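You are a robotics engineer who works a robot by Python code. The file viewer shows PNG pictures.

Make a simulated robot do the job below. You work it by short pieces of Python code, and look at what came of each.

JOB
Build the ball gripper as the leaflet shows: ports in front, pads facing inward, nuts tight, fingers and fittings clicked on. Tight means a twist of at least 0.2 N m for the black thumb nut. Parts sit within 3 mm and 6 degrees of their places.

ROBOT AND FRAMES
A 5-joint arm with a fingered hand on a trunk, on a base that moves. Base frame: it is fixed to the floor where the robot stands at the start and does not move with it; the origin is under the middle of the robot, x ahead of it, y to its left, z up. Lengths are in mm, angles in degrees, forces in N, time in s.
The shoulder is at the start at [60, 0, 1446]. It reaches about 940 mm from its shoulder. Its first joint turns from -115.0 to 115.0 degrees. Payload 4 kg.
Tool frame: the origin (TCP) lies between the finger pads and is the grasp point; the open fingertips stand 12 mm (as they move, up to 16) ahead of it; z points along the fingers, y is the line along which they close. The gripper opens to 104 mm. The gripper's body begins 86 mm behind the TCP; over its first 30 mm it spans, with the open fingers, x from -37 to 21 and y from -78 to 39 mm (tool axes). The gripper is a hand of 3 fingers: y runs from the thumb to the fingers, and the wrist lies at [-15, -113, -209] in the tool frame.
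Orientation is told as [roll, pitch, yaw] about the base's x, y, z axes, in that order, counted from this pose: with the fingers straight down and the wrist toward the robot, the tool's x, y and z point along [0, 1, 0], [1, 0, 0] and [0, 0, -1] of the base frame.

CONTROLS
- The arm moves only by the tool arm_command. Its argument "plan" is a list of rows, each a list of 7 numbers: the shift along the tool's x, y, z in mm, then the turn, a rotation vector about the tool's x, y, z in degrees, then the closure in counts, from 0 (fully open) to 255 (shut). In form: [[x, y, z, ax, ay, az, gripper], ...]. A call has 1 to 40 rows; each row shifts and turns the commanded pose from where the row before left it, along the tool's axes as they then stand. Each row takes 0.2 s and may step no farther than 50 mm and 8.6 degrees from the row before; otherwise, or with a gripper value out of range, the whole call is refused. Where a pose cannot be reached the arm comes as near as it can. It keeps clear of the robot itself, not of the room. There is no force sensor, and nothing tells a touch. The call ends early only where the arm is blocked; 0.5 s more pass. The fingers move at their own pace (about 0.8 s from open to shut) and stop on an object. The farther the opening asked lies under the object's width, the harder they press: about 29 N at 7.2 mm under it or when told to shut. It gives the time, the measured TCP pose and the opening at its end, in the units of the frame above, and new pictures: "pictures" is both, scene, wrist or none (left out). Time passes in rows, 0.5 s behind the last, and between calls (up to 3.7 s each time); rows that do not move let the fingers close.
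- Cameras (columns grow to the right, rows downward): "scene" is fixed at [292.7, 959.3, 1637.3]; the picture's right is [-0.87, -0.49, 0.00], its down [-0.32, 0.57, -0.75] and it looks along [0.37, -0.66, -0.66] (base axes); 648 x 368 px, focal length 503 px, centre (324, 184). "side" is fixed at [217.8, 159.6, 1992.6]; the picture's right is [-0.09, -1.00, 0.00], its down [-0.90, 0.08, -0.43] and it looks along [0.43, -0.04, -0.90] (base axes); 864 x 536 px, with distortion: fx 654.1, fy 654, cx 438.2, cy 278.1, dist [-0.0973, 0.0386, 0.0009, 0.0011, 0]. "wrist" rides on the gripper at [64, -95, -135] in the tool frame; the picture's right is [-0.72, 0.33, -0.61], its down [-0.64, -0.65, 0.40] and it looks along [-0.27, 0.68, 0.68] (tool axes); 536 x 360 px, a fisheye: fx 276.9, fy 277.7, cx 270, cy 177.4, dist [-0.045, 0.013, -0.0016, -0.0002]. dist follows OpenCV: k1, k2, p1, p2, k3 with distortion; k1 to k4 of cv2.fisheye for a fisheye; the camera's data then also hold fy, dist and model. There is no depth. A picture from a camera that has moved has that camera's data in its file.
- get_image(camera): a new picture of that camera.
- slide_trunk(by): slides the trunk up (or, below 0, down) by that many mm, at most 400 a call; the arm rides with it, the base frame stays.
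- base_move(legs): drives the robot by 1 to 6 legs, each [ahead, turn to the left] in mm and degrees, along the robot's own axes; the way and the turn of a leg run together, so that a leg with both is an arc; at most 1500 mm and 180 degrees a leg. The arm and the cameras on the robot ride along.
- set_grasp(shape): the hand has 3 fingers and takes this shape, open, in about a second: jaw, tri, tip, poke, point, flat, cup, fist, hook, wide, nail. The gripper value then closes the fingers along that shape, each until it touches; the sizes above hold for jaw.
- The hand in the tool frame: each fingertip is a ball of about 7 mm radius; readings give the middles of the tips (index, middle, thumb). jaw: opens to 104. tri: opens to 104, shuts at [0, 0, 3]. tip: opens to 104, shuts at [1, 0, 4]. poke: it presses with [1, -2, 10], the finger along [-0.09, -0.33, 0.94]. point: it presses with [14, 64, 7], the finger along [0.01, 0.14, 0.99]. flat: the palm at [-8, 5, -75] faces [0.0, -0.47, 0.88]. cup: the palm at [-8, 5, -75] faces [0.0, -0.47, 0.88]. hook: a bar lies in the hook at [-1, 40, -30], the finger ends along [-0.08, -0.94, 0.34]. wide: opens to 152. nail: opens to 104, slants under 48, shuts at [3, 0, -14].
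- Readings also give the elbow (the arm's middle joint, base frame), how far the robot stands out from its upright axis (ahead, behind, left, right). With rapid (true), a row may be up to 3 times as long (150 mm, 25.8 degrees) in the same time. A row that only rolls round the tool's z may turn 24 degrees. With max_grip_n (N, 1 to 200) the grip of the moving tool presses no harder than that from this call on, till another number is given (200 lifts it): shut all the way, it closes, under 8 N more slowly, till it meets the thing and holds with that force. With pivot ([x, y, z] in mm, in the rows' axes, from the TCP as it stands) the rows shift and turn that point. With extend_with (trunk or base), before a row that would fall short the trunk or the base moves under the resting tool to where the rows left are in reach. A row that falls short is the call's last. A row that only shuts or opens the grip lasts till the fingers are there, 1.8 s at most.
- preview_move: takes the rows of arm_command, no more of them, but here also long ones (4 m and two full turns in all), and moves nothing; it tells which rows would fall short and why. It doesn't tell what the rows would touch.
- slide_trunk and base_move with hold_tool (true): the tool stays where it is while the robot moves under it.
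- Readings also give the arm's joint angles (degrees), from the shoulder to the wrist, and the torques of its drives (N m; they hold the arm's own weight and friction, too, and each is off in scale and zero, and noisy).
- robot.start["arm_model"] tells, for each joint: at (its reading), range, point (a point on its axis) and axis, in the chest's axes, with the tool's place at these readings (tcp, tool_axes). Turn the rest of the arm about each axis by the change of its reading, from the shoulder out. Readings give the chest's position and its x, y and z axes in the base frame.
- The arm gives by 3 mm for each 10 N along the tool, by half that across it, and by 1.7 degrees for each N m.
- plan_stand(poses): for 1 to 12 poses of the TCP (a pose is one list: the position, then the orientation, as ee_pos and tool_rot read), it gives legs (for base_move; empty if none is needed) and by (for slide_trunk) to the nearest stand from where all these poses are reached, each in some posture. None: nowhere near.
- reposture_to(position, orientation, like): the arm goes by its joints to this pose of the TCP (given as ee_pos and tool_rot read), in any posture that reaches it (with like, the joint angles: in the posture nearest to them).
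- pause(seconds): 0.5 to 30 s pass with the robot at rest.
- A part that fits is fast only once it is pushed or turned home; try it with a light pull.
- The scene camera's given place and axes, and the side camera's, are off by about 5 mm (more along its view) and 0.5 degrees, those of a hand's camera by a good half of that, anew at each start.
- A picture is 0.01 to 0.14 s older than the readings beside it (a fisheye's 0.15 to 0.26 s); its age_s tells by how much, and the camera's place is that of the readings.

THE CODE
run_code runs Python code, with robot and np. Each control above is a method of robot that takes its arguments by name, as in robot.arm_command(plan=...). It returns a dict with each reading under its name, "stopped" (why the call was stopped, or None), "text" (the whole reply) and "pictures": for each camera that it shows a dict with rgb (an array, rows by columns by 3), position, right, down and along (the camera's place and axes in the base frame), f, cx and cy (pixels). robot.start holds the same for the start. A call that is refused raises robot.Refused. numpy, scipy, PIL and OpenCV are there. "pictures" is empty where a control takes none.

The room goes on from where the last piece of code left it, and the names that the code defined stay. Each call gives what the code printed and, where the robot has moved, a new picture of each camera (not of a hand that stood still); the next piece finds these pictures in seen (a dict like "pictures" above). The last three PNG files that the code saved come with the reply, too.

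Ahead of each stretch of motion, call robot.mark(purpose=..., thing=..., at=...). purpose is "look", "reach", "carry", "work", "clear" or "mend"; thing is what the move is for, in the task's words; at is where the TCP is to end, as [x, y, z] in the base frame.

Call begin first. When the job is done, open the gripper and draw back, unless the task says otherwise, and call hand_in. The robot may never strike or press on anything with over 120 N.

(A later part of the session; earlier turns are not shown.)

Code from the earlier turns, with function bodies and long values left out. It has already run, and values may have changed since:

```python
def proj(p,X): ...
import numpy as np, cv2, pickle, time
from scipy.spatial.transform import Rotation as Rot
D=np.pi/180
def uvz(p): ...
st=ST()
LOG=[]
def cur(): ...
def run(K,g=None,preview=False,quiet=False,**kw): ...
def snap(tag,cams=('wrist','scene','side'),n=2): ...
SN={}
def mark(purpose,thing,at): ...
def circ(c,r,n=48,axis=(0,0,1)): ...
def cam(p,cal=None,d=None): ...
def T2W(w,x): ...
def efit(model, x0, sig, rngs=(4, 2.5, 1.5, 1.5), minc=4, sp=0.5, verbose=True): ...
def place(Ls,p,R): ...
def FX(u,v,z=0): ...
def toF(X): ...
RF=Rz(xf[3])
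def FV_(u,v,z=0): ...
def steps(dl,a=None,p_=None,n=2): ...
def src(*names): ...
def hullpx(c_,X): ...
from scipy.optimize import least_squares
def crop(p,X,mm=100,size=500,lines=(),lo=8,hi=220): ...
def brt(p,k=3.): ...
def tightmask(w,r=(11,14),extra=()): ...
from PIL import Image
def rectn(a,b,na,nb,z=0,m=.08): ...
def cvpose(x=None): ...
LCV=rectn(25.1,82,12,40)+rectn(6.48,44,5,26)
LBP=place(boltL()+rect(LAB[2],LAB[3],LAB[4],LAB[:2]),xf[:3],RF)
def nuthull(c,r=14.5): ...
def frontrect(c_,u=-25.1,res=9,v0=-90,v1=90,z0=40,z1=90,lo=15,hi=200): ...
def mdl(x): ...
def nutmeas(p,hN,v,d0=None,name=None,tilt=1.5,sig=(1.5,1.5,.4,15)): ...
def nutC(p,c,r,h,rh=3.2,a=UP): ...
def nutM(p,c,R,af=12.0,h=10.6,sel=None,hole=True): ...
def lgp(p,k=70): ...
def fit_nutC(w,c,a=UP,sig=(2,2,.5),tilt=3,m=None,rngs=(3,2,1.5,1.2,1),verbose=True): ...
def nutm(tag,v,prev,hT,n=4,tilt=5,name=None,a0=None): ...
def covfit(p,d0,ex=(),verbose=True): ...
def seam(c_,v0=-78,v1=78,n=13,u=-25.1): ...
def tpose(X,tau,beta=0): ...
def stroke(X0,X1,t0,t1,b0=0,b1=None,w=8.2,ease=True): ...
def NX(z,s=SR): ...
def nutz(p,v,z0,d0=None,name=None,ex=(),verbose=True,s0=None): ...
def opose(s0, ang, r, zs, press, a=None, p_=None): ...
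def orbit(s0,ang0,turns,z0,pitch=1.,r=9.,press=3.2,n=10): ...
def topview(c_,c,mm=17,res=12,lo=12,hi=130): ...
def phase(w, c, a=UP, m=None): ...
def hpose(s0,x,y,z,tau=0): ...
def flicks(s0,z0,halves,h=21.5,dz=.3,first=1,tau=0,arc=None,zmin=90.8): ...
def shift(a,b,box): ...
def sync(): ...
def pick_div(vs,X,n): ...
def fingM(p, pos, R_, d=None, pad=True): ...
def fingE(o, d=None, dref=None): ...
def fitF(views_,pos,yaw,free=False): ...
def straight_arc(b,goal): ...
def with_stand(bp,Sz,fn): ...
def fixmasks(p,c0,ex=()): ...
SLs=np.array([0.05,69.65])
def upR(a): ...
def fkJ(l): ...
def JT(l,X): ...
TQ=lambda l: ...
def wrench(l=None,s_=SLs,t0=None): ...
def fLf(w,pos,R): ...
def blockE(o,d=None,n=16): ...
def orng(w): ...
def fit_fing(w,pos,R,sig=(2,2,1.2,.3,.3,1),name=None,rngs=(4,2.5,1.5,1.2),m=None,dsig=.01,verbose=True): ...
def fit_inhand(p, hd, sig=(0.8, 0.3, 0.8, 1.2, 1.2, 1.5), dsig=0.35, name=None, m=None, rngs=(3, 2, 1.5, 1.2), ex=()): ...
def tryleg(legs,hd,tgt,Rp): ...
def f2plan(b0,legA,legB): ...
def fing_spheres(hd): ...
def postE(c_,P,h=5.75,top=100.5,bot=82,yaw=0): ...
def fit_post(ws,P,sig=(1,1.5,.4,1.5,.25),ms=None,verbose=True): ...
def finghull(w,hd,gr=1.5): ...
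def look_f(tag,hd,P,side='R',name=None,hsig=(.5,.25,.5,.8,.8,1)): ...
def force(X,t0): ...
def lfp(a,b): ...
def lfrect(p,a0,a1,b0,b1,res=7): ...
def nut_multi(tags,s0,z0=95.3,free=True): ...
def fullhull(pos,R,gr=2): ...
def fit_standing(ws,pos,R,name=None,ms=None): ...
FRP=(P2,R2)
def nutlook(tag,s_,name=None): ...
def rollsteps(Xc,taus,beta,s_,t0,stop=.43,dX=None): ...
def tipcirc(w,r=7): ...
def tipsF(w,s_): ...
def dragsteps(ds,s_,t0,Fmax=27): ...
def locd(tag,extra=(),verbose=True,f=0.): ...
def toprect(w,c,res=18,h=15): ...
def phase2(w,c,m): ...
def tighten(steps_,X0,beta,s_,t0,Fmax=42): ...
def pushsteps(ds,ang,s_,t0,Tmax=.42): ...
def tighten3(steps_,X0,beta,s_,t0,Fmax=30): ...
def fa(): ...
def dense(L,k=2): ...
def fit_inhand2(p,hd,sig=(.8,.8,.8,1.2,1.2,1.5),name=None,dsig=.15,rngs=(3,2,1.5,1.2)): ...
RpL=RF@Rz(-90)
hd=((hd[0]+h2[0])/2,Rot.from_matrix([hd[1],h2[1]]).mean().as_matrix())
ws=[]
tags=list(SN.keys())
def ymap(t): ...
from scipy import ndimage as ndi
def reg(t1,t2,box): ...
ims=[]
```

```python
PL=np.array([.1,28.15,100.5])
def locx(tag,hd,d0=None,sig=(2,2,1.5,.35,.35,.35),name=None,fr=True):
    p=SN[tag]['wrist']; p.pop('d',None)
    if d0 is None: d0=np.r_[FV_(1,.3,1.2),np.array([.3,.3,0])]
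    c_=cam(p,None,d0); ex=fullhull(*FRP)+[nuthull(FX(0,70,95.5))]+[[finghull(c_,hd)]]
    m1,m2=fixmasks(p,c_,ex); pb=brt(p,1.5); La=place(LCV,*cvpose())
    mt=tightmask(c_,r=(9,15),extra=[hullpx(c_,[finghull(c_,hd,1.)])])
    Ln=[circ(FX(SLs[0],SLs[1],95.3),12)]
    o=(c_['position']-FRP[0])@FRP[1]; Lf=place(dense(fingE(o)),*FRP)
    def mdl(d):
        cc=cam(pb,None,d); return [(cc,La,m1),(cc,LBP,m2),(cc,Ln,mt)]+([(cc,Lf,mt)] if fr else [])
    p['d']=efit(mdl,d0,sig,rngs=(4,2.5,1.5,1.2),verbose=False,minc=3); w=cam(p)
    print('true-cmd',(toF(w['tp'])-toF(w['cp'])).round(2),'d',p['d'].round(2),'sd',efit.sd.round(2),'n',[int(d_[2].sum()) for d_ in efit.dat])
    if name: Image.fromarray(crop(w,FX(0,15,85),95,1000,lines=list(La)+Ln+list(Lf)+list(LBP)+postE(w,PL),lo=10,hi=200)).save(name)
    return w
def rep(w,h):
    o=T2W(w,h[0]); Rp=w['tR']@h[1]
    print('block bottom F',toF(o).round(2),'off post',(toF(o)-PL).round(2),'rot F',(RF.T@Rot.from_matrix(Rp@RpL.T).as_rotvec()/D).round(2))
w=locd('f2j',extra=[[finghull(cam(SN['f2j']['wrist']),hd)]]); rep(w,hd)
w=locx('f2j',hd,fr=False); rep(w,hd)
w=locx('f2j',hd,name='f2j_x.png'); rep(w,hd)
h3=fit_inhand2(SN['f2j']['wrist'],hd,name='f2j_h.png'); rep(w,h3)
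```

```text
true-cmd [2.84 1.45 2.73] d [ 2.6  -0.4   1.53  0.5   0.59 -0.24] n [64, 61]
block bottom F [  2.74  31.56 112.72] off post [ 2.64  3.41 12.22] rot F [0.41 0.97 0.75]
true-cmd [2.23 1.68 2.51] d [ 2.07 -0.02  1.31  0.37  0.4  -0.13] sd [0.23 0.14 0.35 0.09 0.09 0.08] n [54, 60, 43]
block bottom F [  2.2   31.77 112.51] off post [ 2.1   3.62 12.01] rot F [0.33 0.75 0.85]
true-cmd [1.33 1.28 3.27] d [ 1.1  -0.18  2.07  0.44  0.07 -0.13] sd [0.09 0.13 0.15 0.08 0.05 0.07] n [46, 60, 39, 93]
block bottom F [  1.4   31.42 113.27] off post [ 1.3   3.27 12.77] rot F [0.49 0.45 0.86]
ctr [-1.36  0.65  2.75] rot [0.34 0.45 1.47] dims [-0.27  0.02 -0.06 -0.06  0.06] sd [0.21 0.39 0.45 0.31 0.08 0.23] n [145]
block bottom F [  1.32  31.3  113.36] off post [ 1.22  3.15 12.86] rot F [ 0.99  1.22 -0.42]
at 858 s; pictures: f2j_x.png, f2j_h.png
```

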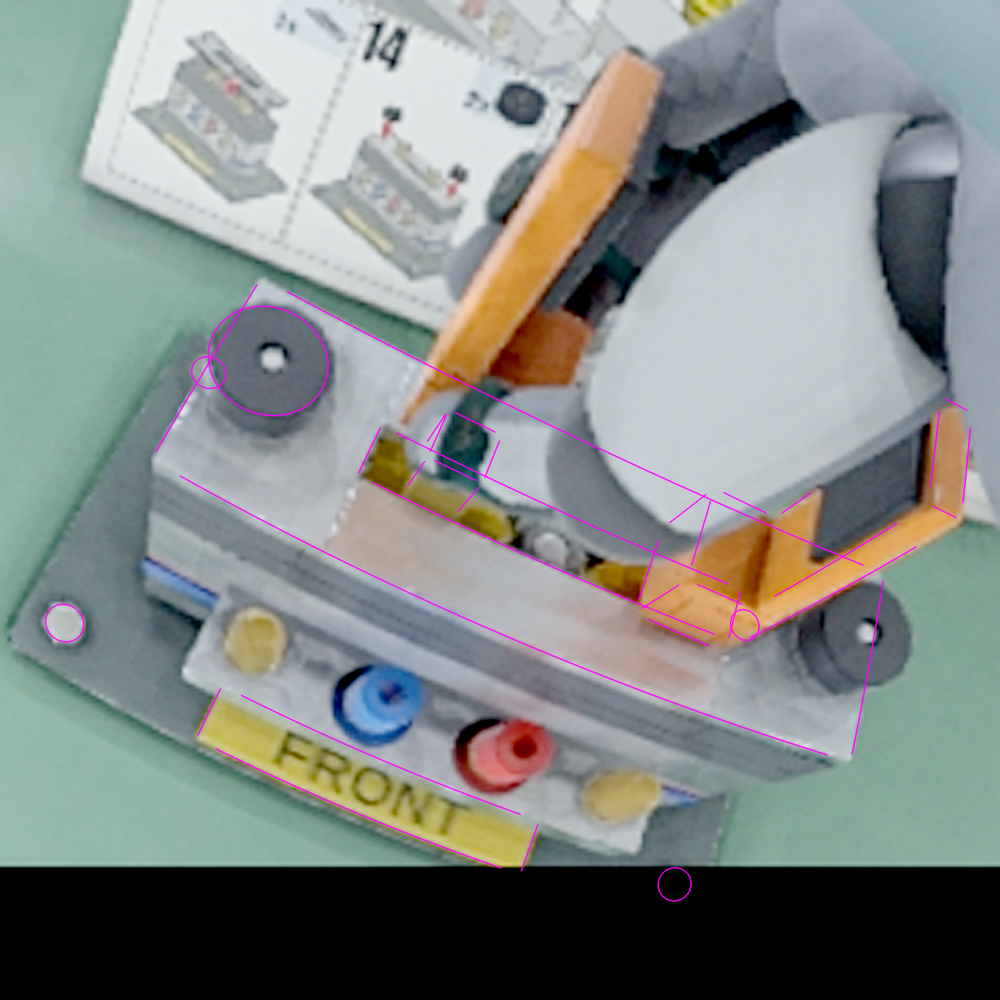

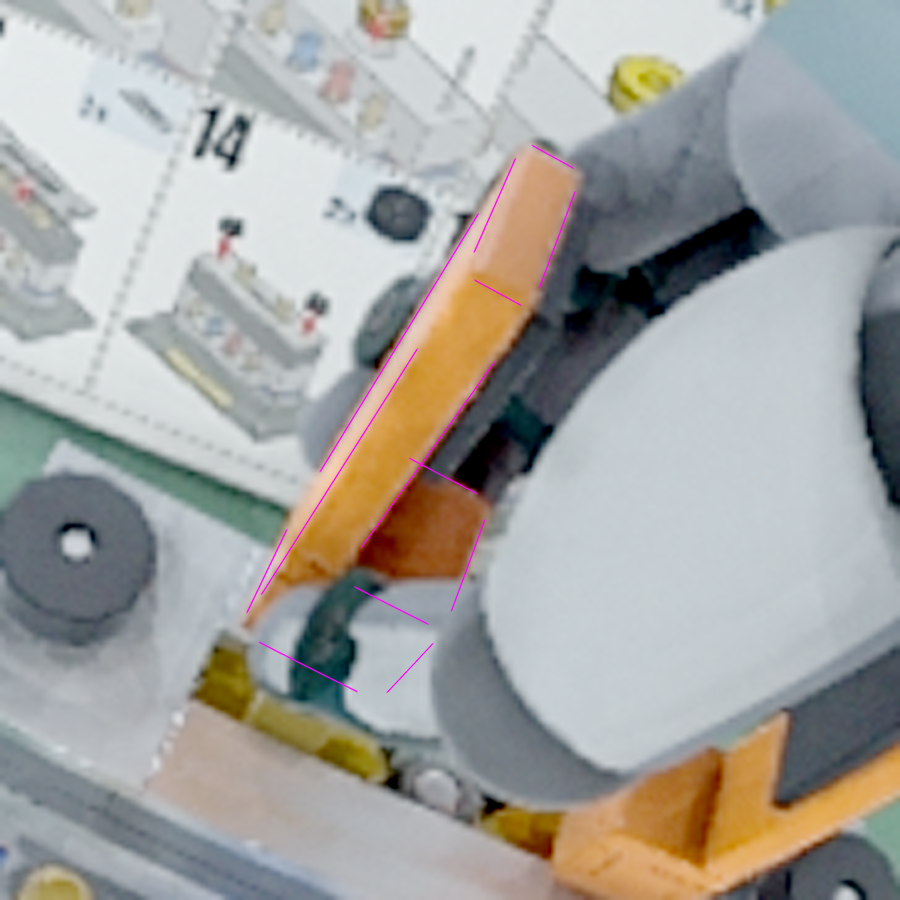

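```python
hd=((hd[0]*2+h3[0])/3,Rot.from_matrix([hd[1],hd[1],h3[1]]).mean().as_matrix()); HELD=fing_spheres(hd)
k=cur()
mark('carry','orange finger',FX(.1,28.15,97.5))
K=steps([(-1.2,-2.2,-5.5),(-1.8,-3.25,-9.7)],n=3)
run(K)
tq0=TQ(LOG[-1])
snap('f2k',('wrist',),1)
w=locd('f2k',extra=[[finghull(cam(SN['f2k']['wrist']),hd)]]); rep(w,hd)
w=locx('f2k',hd,fr=False); rep(w,hd)
w=locx('f2k',hd,name='f2k_x.png'); rep(w,hd)
h3=fit_inhand2(SN['f2k']['wrist'],hd,name='f2k_h.png'); rep(w,h3)
```

```text
t 859.5 stop=None p [597.2  99.2 952.9] uvz [551.61 249.42 952.9 ] err(uvz) [1.58 1.41 0.8 ] erot [-0.08  0.16  0.14] gap 14.2
   al,ph,psi,off [41.6  28.51  5.69  0.03] S [  69.59   35.98 1365.9 ] head 79.7 q [ 74.   61.7 112.9 -36.2  28.5] tq [ -0.46 -17.06  -2.88  -0.73   0.03] tips [[9.0, 15.2, 4.1], [-7.9, 15.6, 3.4], [0.0, -15.9, 1.6]]
true-cmd [2.93 1.06 2.08] d [ 1.21 -0.68  1.28  0.6   0.96 -0.03] n [60, 64]
block bottom F [  0.91  27.85 102.4 ] off post [ 0.81 -0.3   1.9 ] rot F [0.48 1.51 0.33]
true-cmd [3.13 1.99 0.93] d [1.65 0.17 0.12 0.29 1.1  0.04] sd [0.23 0.14 0.39 0.09 0.09 0.08] n [62, 62, 30]
block bottom F [  1.1   28.68 101.25] off post [1.   0.53 0.75] rot F [0.15 1.57 0.4 ]
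true-cmd [0.74 0.89 2.24] d [-0.95 -0.28  1.44  0.45  0.13  0.07] sd [0.09 0.11 0.18 0.08 0.05 0.07] n [52, 63, 38, 64]
block bottom F [ -1.01  27.71 102.57] off post [-1.11 -0.44  2.07] rot F [0.54 0.67 0.43]
ctr [-1.61  0.88  3.01] rot [0.46 0.38 0.7 ] dims [-0.2  -0.06 -0.02 -0.05  0.01] sd [0.21 0.39 0.45 0.3  0.09 0.23] n [146]
block bottom F [ -0.87  27.49 102.3 ] off post [-0.97 -0.66  1.8 ] rot F [ 0.95  1.31 -0.08]
at 860 s; pictures: scene, wrist, side, f2k_x.png, f2k_h.png
```

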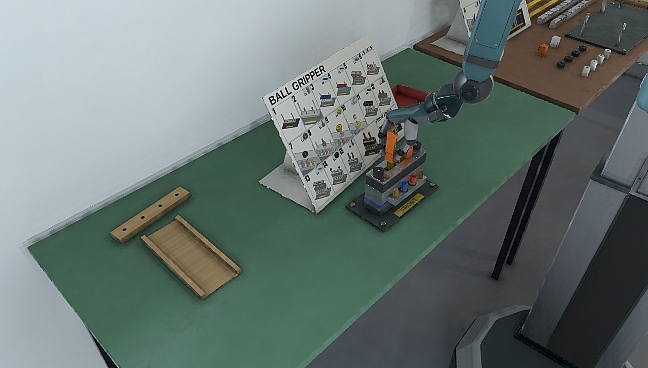

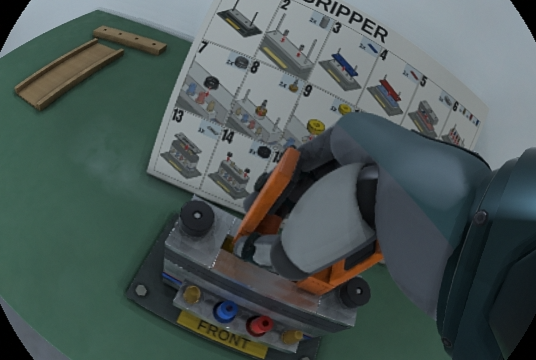

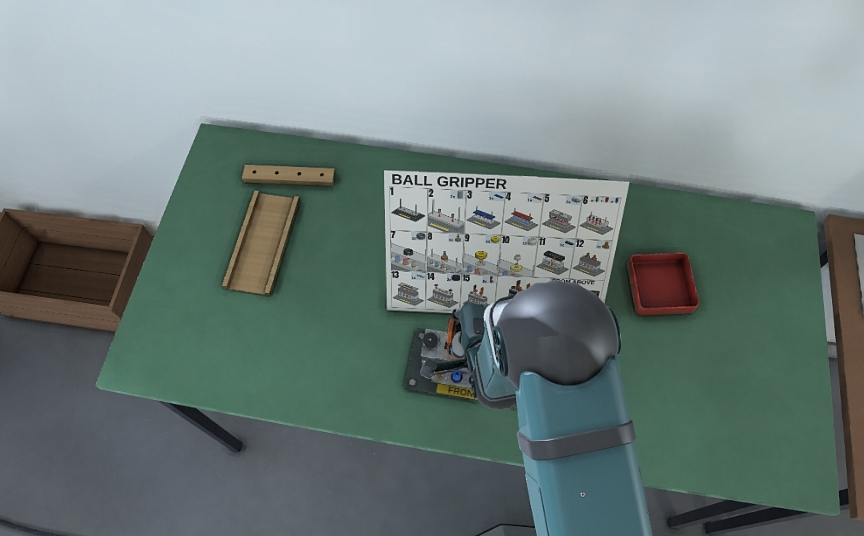

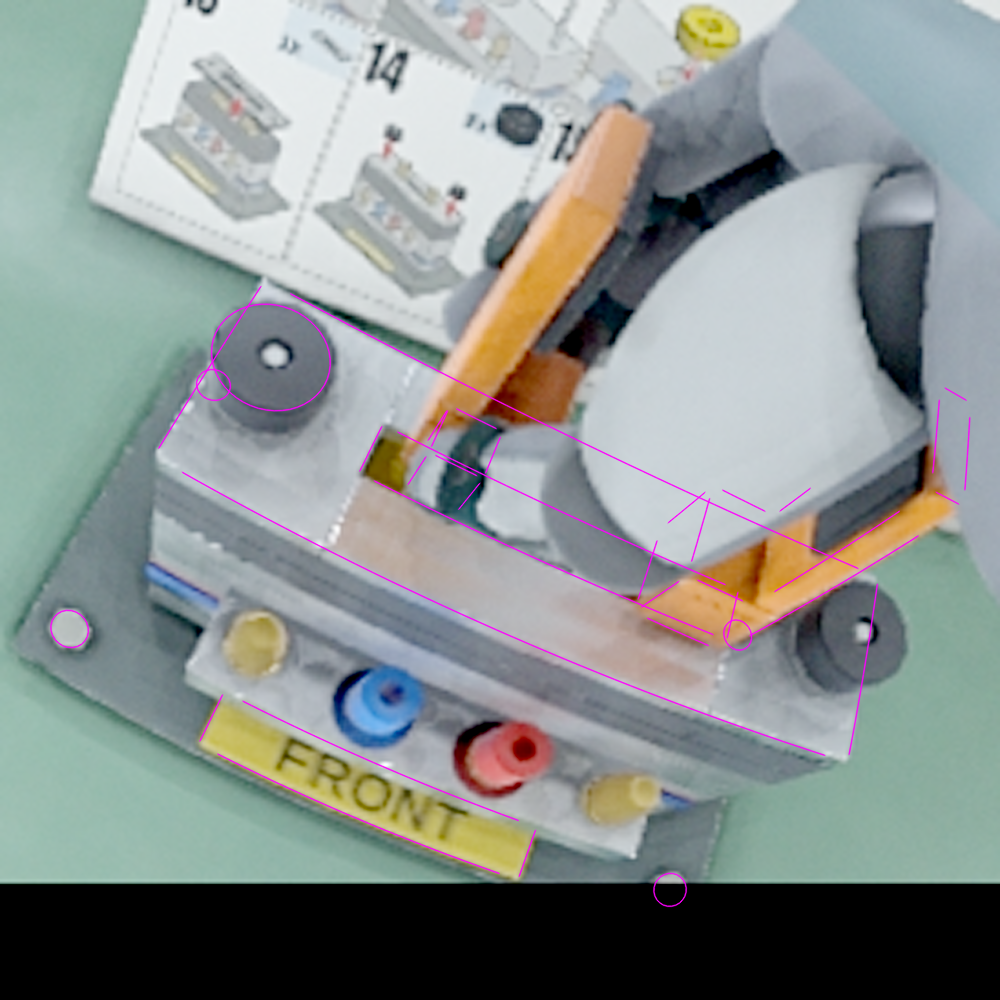

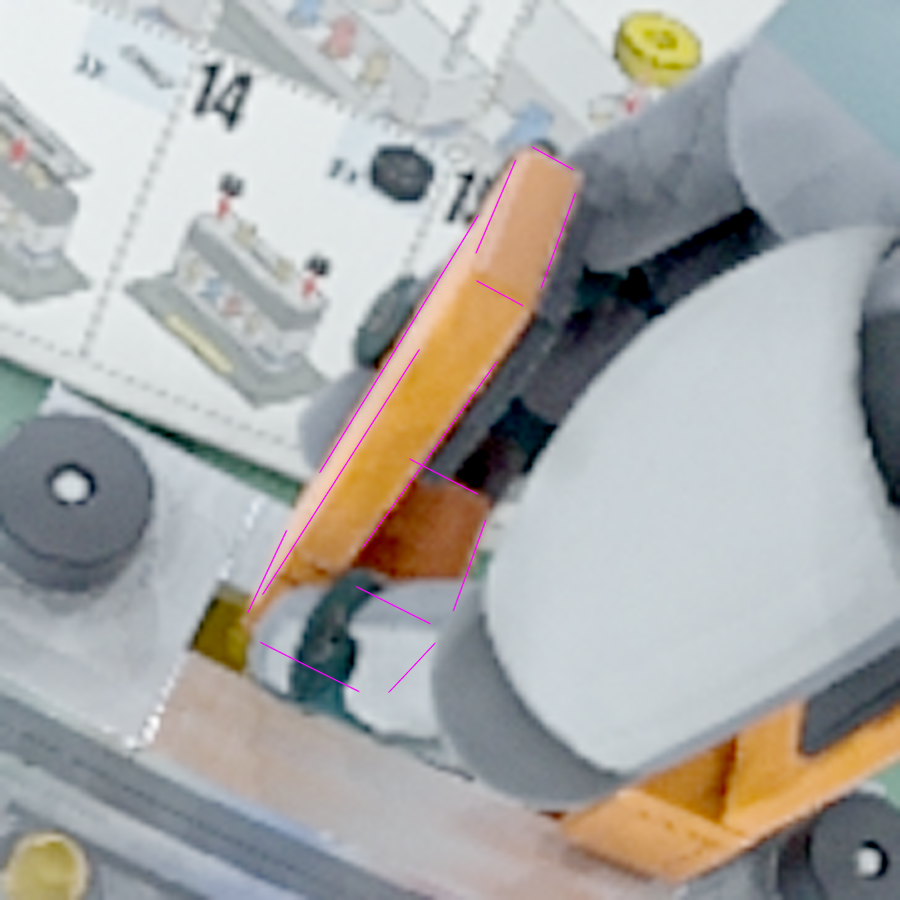

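```python
wk=w
snap('f2k2',('side','scene'),3)
pos=T2W(wk,hd[0]); Rk=wk['tR']@hd[1]; print(toF(pos))
ims=[]
for c in('side','scene'):
    c_=cam(SN['f2k2'][c]); o=(c_['position']-pos)@Rk
    Lf=place(dense(fingE(o)),pos,Rk)
    ims.append(crop(c_,pos+[0,0,25],55,900,lines=list(Lf)+list(place(LCV,*cvpose()))+postE(c_,PL),lo=10,hi=230))
Image.fromarray(np.hstack(ims)).save('f2k_fixed.png')
ims=[]
for c in('side','scene'):
    c_=cam(SN['f2k2'][c])
    ims.append(crop(c_,pos+[0,0,25],55,900,lo=10,hi=230))
Image.fromarray(np.hstack(ims)).save('f2k_fixed0.png')
```

```text
[ -1.01  27.71 102.57]
at 860 s; pictures: f2k_fixed.png, f2k_fixed0.png
```

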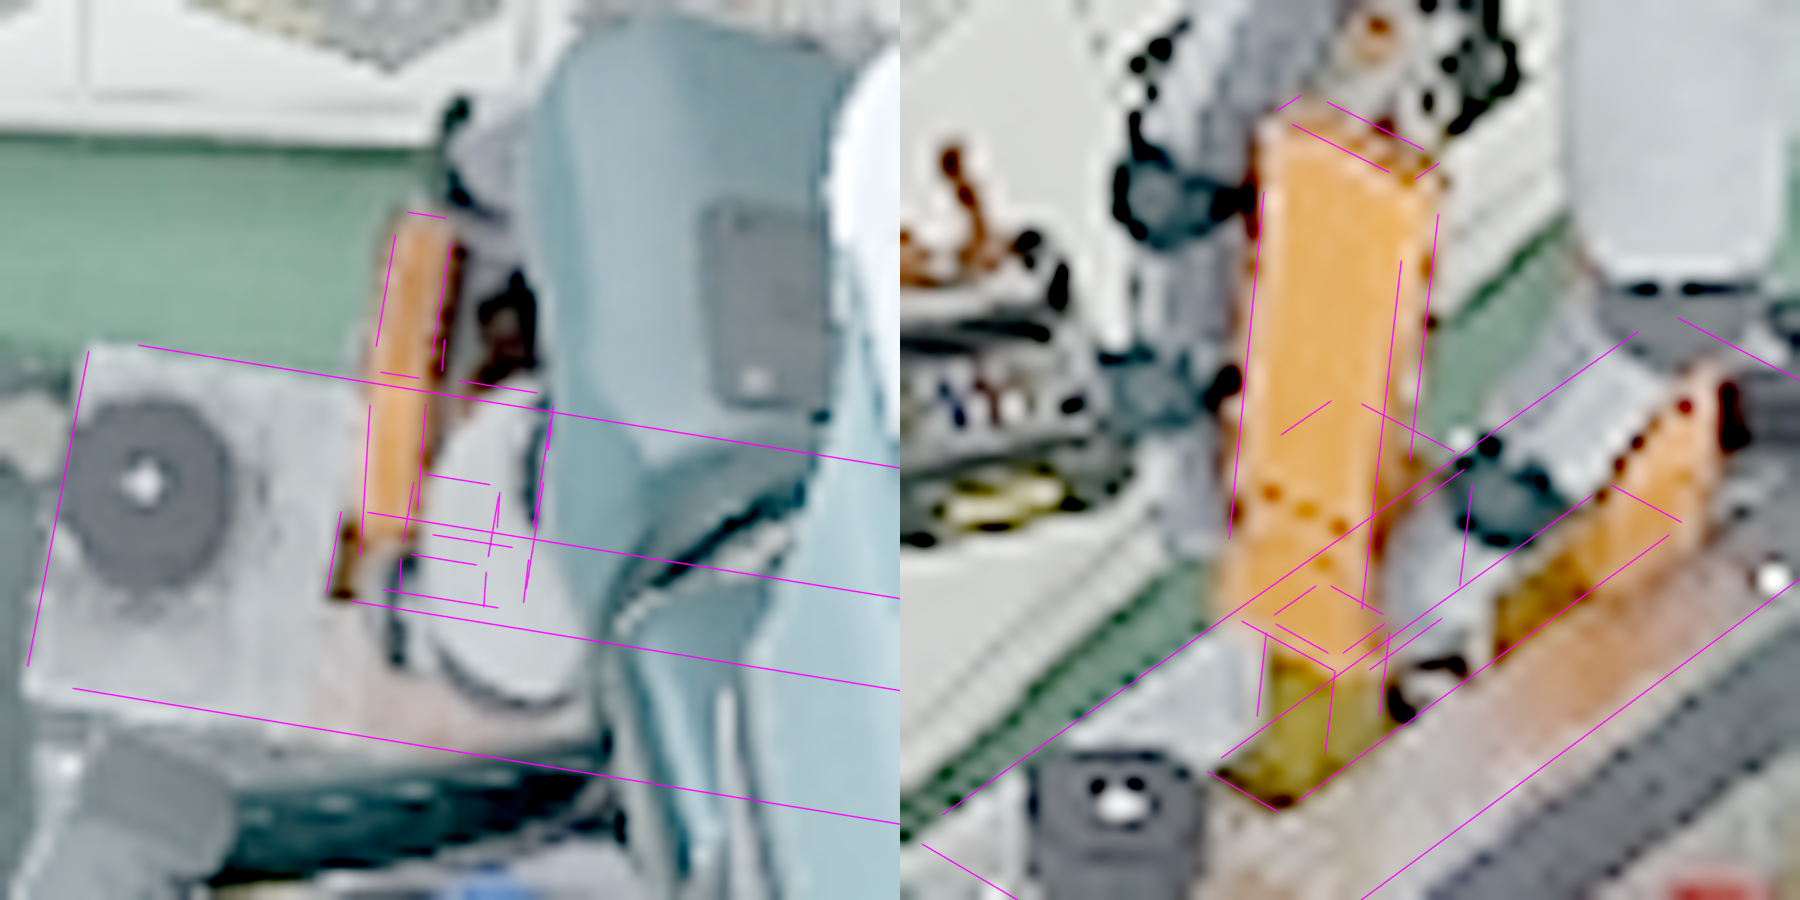

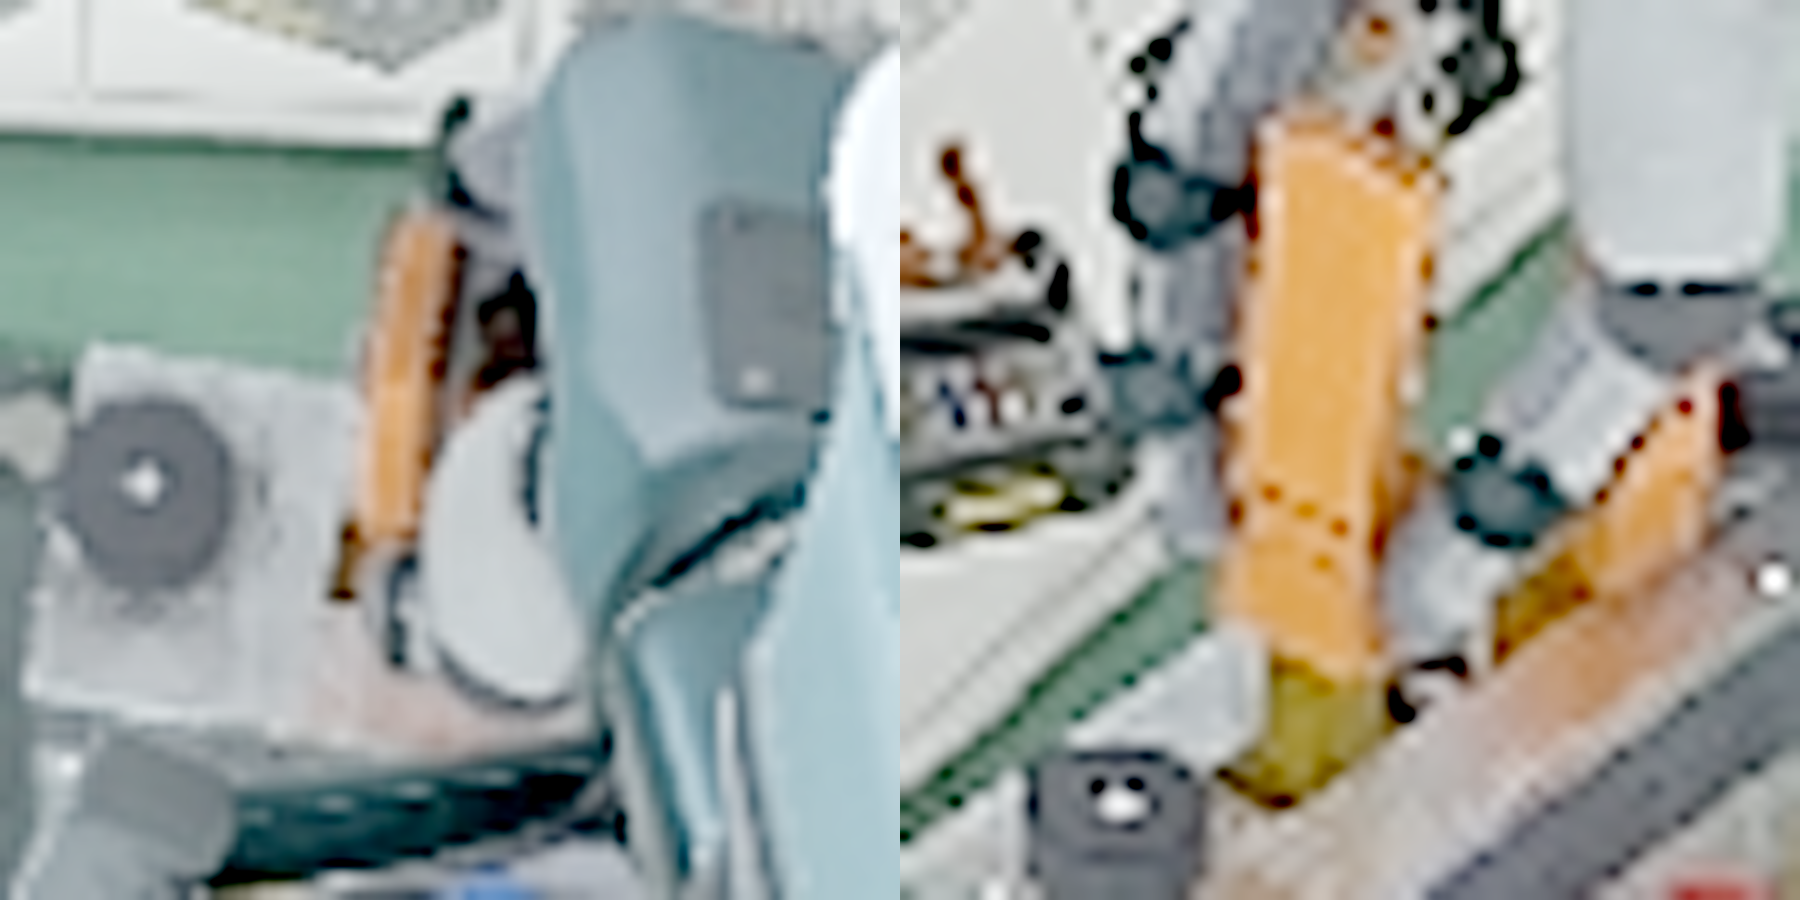

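```python
mark('work','orange finger',FX(.1,28.15,97.5))
K=steps([(0.1,0,-2.5),(0.15,0,-5),(0.15,0,-7)],n=3)
run(K)
F=force(st.p,tq0)
snap('f2l',('wrist',),1)
w=locx('f2l',hd,name='f2l_x.png'); rep(w,hd)
h3=fit_inhand2(SN['f2l']['wrist'],hd); rep(w,h3)
```

```text
t 860.8 stop=None p [596.1 100.1 945.1] uvz [550.32 250.01 945.1 ] err(uvz) [0.14 1.99 0.  ] erot [-0.08  0.16  0.14] gap 14.0
   al,ph,psi,off [41.6  28.62  5.84 -0.07] S [  69.79   36.04 1365.9 ] head 79.7 q [ 74.   63.  112.  -36.6  28.6] tq [ -0.76 -16.86  -2.1   -0.65   0.02] tips [[9.0, 15.2, 4.1], [-9.5, 14.4, 4.2], [0.0, -15.9, 1.6]]
   F(u,v,z) [ 1.7  0.2 -1.5] res [-0.03  0.28  0.17 -0.04 -0.01]
true-cmd [0.19 1.51 1.12] d [-0.07 -0.48  1.12  0.44  0.02  0.11] sd [0.08 0.1  0.17 0.07 0.05 0.07] n [59, 67, 44, 60]
block bottom F [-1.37 28.33 94.45] off post [-1.47  0.18 -6.05] rot F [0.56 0.56 0.47]
ctr [-1.78  0.72  2.87] rot [0.18 0.51 0.99] dims [-0.15 -0.02  0.01 -0.07  0.  ] sd [0.22 0.38 0.45 0.3  0.09 0.24] n [144]
block bottom F [-1.36 27.95 94.26] off post [-1.46 -0.2  -6.24] rot F [ 1.1   1.03 -0.4 ]
at 861 s; pictures: scene, wrist, side, f2l_x.png
```

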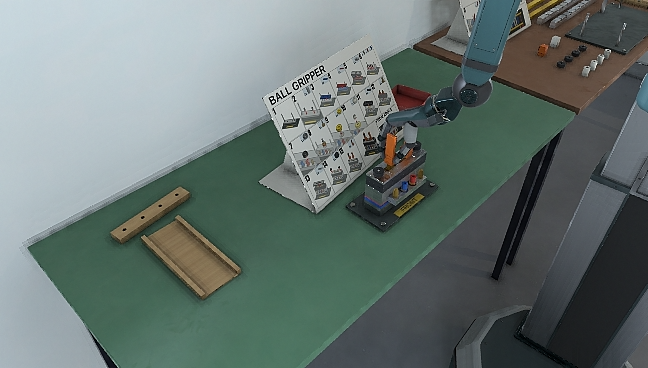

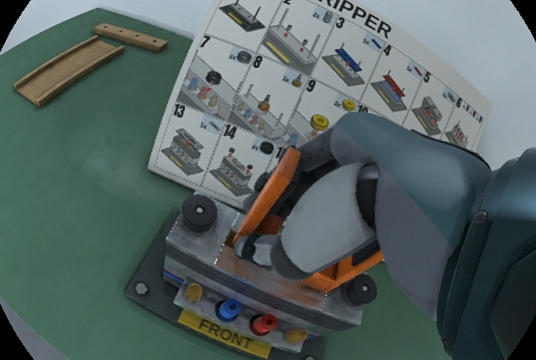

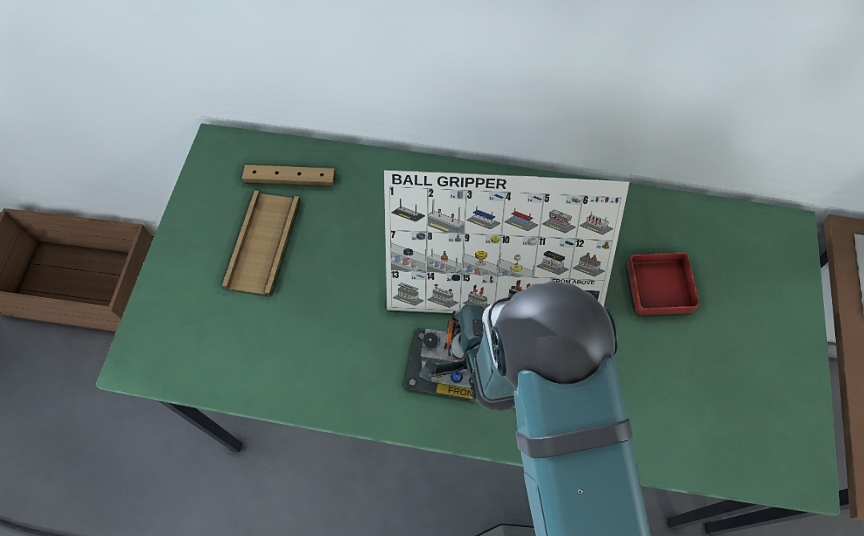

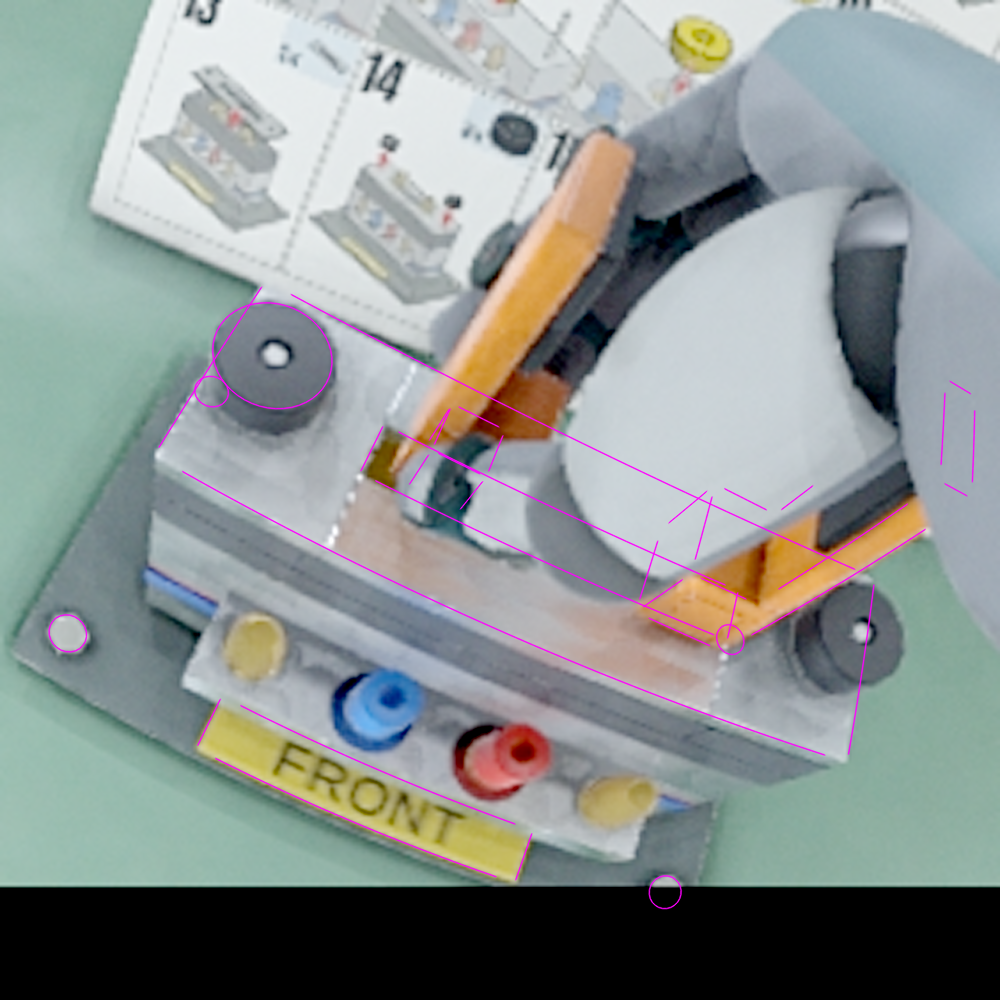

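```python
tq1=TQ(LOG[-1]); pA=st.cp.copy()
K=steps([(0.3,0,-4),(0.5,0,-8),(0.6,0,-11.5),(0.6,0,-14.5),(0.6,0,-17),(0.6,0,-19),(0.6,0,-21)],n=3)
run(K)
F=force(st.p,tq1)
snap('f2m',('wrist','side','scene'),1)
w=locx('f2m',hd,name='f2m_x.png',d0=np.r_[FV_(0,0,1.2),.4,.1,.1]); rep(w,hd)
h3=fit_inhand2(SN['f2m']['wrist'],hd,sig=(1.2,1.2,1.5,2,2,2),name='f2m_h.png'); rep(w,h3)
```

```text
t 862.9 stop=None p [596.7 100.7 932.1] uvz [550.74 250.75 932.1 ] err(uvz) [-0.04  2.73  8.  ] erot [ 0.01 -0.35  0.17] gap 14.4
   al,ph,psi,off [42.1  28.69  6.03 -0.26] S [  66.96   34.57 1367.02] head 79.7 q [ 74.1  65.5 110.3 -37.8  28.4] tq [ 0.05 -9.17  0.47  1.39 -0.24] tips [[9.0, 15.2, 4.1], [-9.5, 14.4, 4.2], [1.2, -15.6, 1.8]]
   F(u,v,z) [-1.1  0.9 15.2] res [ 0.14 -0.02 -0.12  0.05  0.06]
true-cmd [0.33 0.9  8.91] d [-0.12 -1.86  0.91  0.37  0.03  0.08] sd [0.09 0.09 0.17 0.07 0.05 0.07] n [53, 65, 46, 46]
block bottom F [-0.48 27.73 81.24] off post [ -0.58  -0.42 -19.26] rot F [0.58 0.05 0.45]
ctr [-1.18  1.33  2.47] rot [ 0.81 -0.22  2.17] dims [-0.02 -0.04  0.03  0.15 -0.02] sd [0.26 0.46 0.55 0.34 0.08 0.25] n [142]
block bottom F [-0.1  27.59 81.64] off post [ -0.2   -0.56 -18.86] rot F [ 0.45  1.51 -1.36]
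at 863 s; pictures: scene, wrist, side, f2m_x.png, f2m_h.png
```

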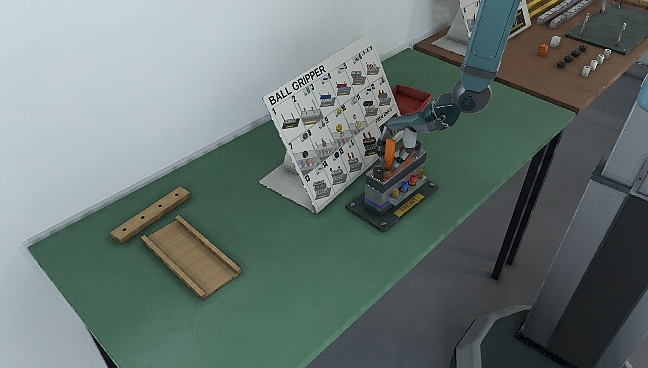

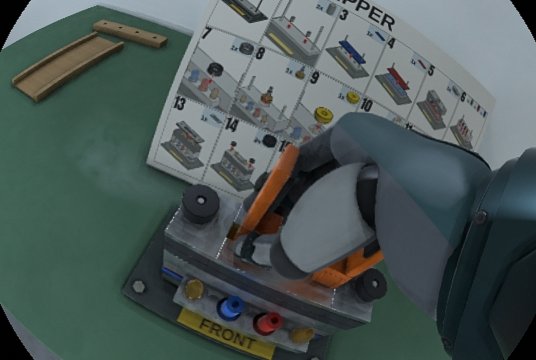

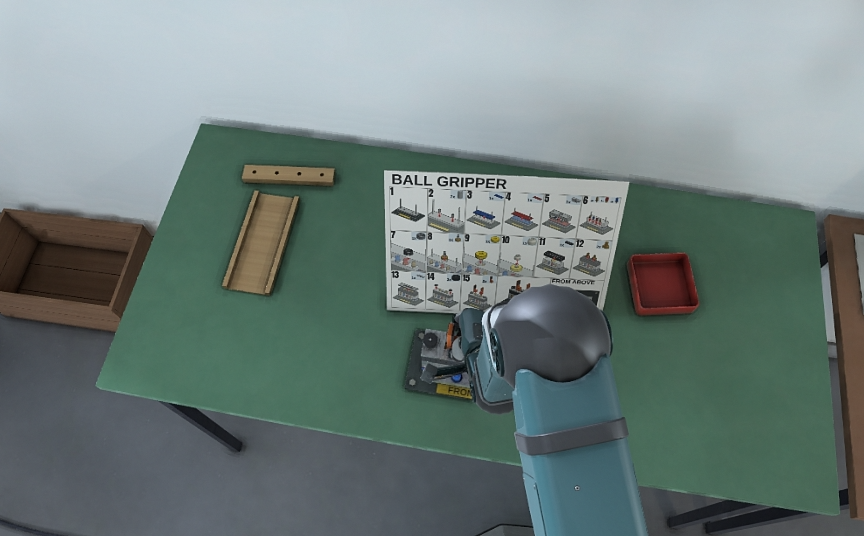

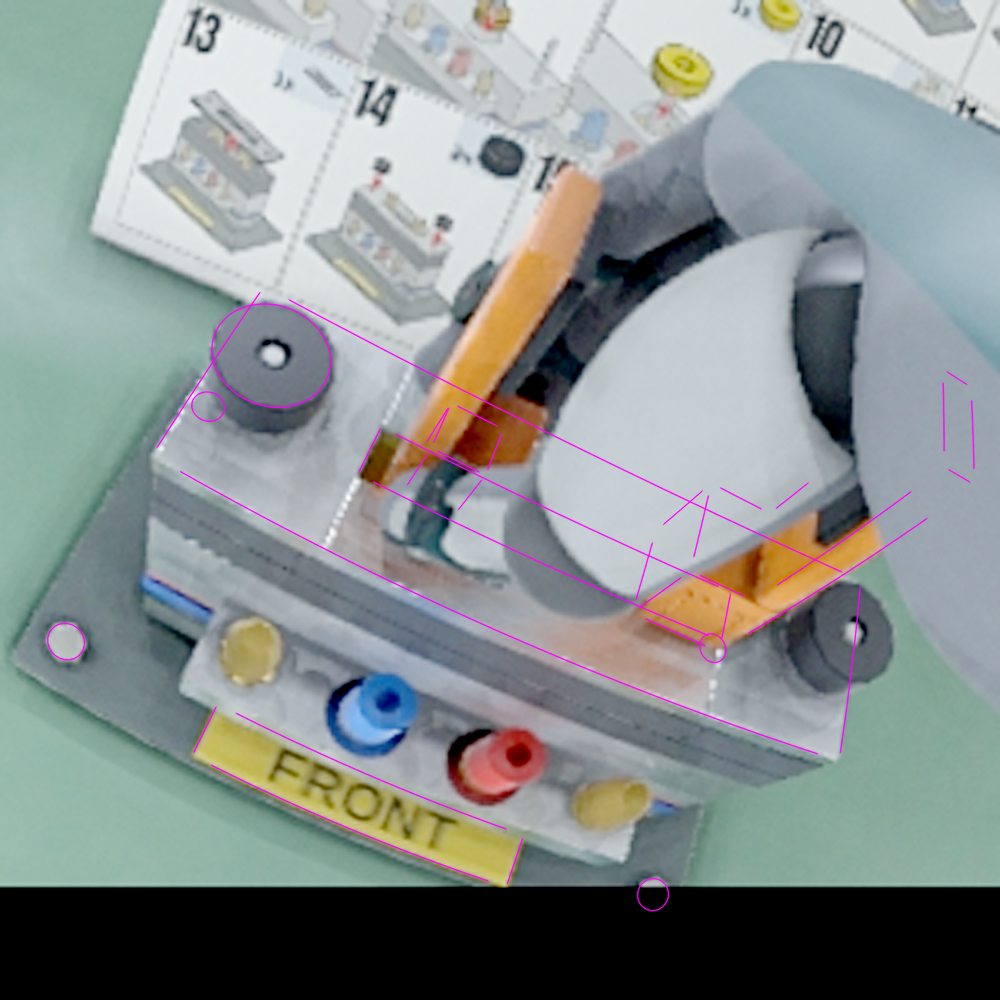

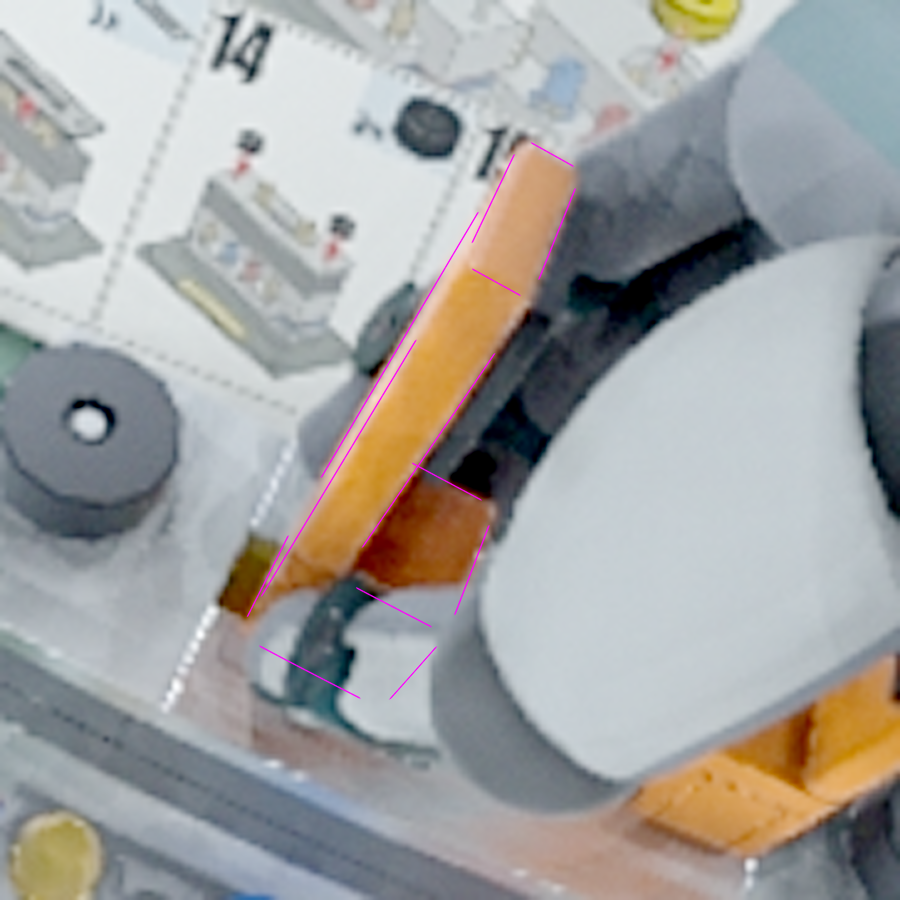

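```python
K=steps([(0,0,-1.6),(0,0,-3.2)],n=2)
run(K)
F=force(st.p,tq1)
snap('f2n',('wrist',),1)
w=locx('f2n',hd,d0=np.r_[FV_(0,-1,1.2),.4,.1,.1]); rep(w,hd)
h3=fit_inhand2(SN['f2n']['wrist'],hd,sig=(1.2,1.2,1.5,2,2,2)); rep(w,h3)
print(toF(st.cp)-toF(pA))
```

```text
t 863.8 stop=None p [596.8 100.8 931.6] uvz [550.81 250.87 931.6 ] err(uvz) [ 0.03  2.85 10.7 ] erot [ 0.08 -0.36  0.16] gap 14.7
   al,ph,psi,off [42.14 28.61  5.83 -0.07] S [  66.88   35.68 1366.44] head 79.7 q [ 74.1  65.7 110.1 -37.8  28.5] tq [-0.14 -7.05  0.97  1.91 -0.31] tips [[9.0, 15.2, 4.1], [-9.5, 14.4, 4.2], [1.2, -15.6, 1.8]]
   F(u,v,z) [-1.8  0.2 20. ] res [ 0.13 -0.08 -0.15  0.06  0.06]
true-cmd [ 0.55  0.86 11.38] d [-0.02 -2.05  0.68  0.37  0.    0.09] sd [0.09 0.09 0.17 0.07 0.05 0.07] n [51, 63, 46, 45]
block bottom F [-0.25 27.72 80.51] off post [ -0.35  -0.43 -19.99] rot F [0.68 0.02 0.45]
ctr [-0.42  0.44  0.68] rot [-1.24 -0.55  2.53] dims [-0.08  0.06 -0.01  0.3   0.03] sd [0.27 0.48 0.57 0.36 0.08 0.24] n [140]
block bottom F [-0.34 27.65 82.83] off post [ -0.44  -0.5  -17.67] rot F [ 0.19 -0.32 -2.36]
[  0.6   0.  -24.2]
at 864 s; pictures: scene, wrist, side
```

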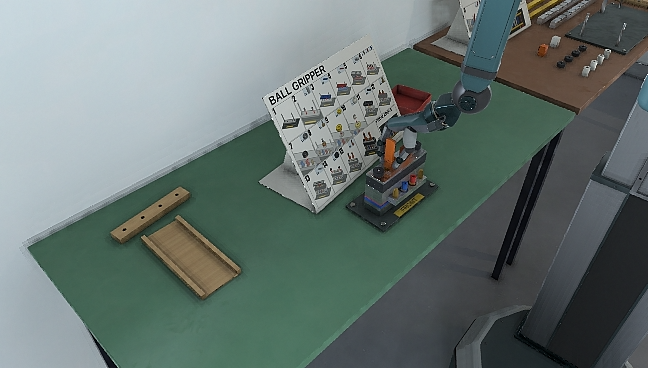

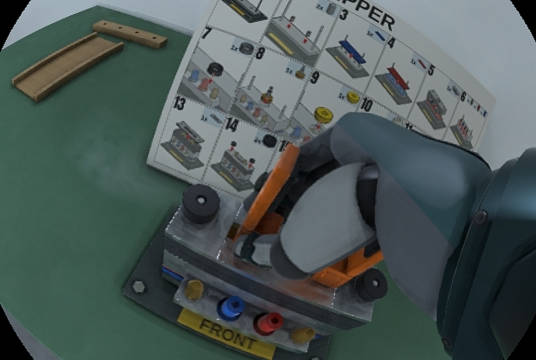

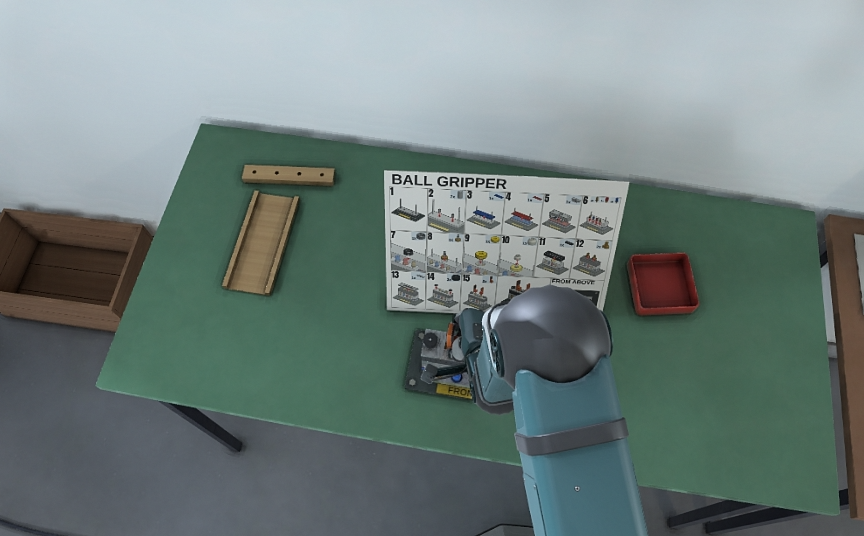

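```python
mark('work','orange finger',FX(.1,31,98))
K=steps([(0,0,5),(0,0,9.5),(0,1.6,10.2),(0,3.3,10.4),(0,3.3,10.6),(0,3.3,13.2),(0,3.3,15.8)],n=3)
run(K)
F=force(st.p,tq1)
snap('f2o',('wrist','side','scene'),1)
w=locx('f2o',hd,d0=np.r_[FV_(0,-1,1.2),.4,.1,.1],name='f2o_x.png'); rep(w,hd)
h3=fit_inhand2(SN['f2o']['wrist'],hd,sig=(1.2,1.2,1.5,2,2,2),name='f2o_h.png'); rep(w,h3)
```

```text
t 866.0 stop=None p [597.7 101.7 937. ] uvz [551.45 251.97 937.  ] err(uvz) [0.68 0.65 0.3 ] erot [-0.03  0.27 -0.06] gap 14.1
   al,ph,psi,off [41.51 28.74  6.07 -0.12] S [  69.61   35.48 1366.8 ] head 79.7 q [ 73.8  64.5 110.8 -36.8  28.7] tq [ -0.42 -17.03  -2.81  -0.76   0.06] tips [[9.0, 15.2, 4.1], [-7.2, 15.0, 4.3], [-0.4, -15.7, 3.5]]
   F(u,v,z) [-1.6 -0.2  1. ] res [ 0.08 -0.06 -0.1   0.04  0.04]
true-cmd [0.14 0.65 1.03] d [-0.52  0.14  0.72  0.49  0.01  0.11] sd [0.09 0.1  0.18 0.08 0.05 0.07] n [51, 63, 42, 54]
block bottom F [-0.86 30.79 85.95] off post [ -0.96   2.64 -14.55] rot F [0.61 0.66 0.57]
ctr [-0.25 -0.69  0.54] rot [-0.39 -0.25  0.62] dims [-0.15  0.23 -0.08 -0.2   0.11] sd [0.27 0.48 0.57 0.33 0.08 0.23] n [148]
block bottom F [-2.1  30.93 88.44] off post [ -2.2    2.78 -12.06] rot F [ 0.37  0.5  -0.15]
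at 866 s; pictures: scene, wrist, side, f2o_x.png, f2o_h.png
```

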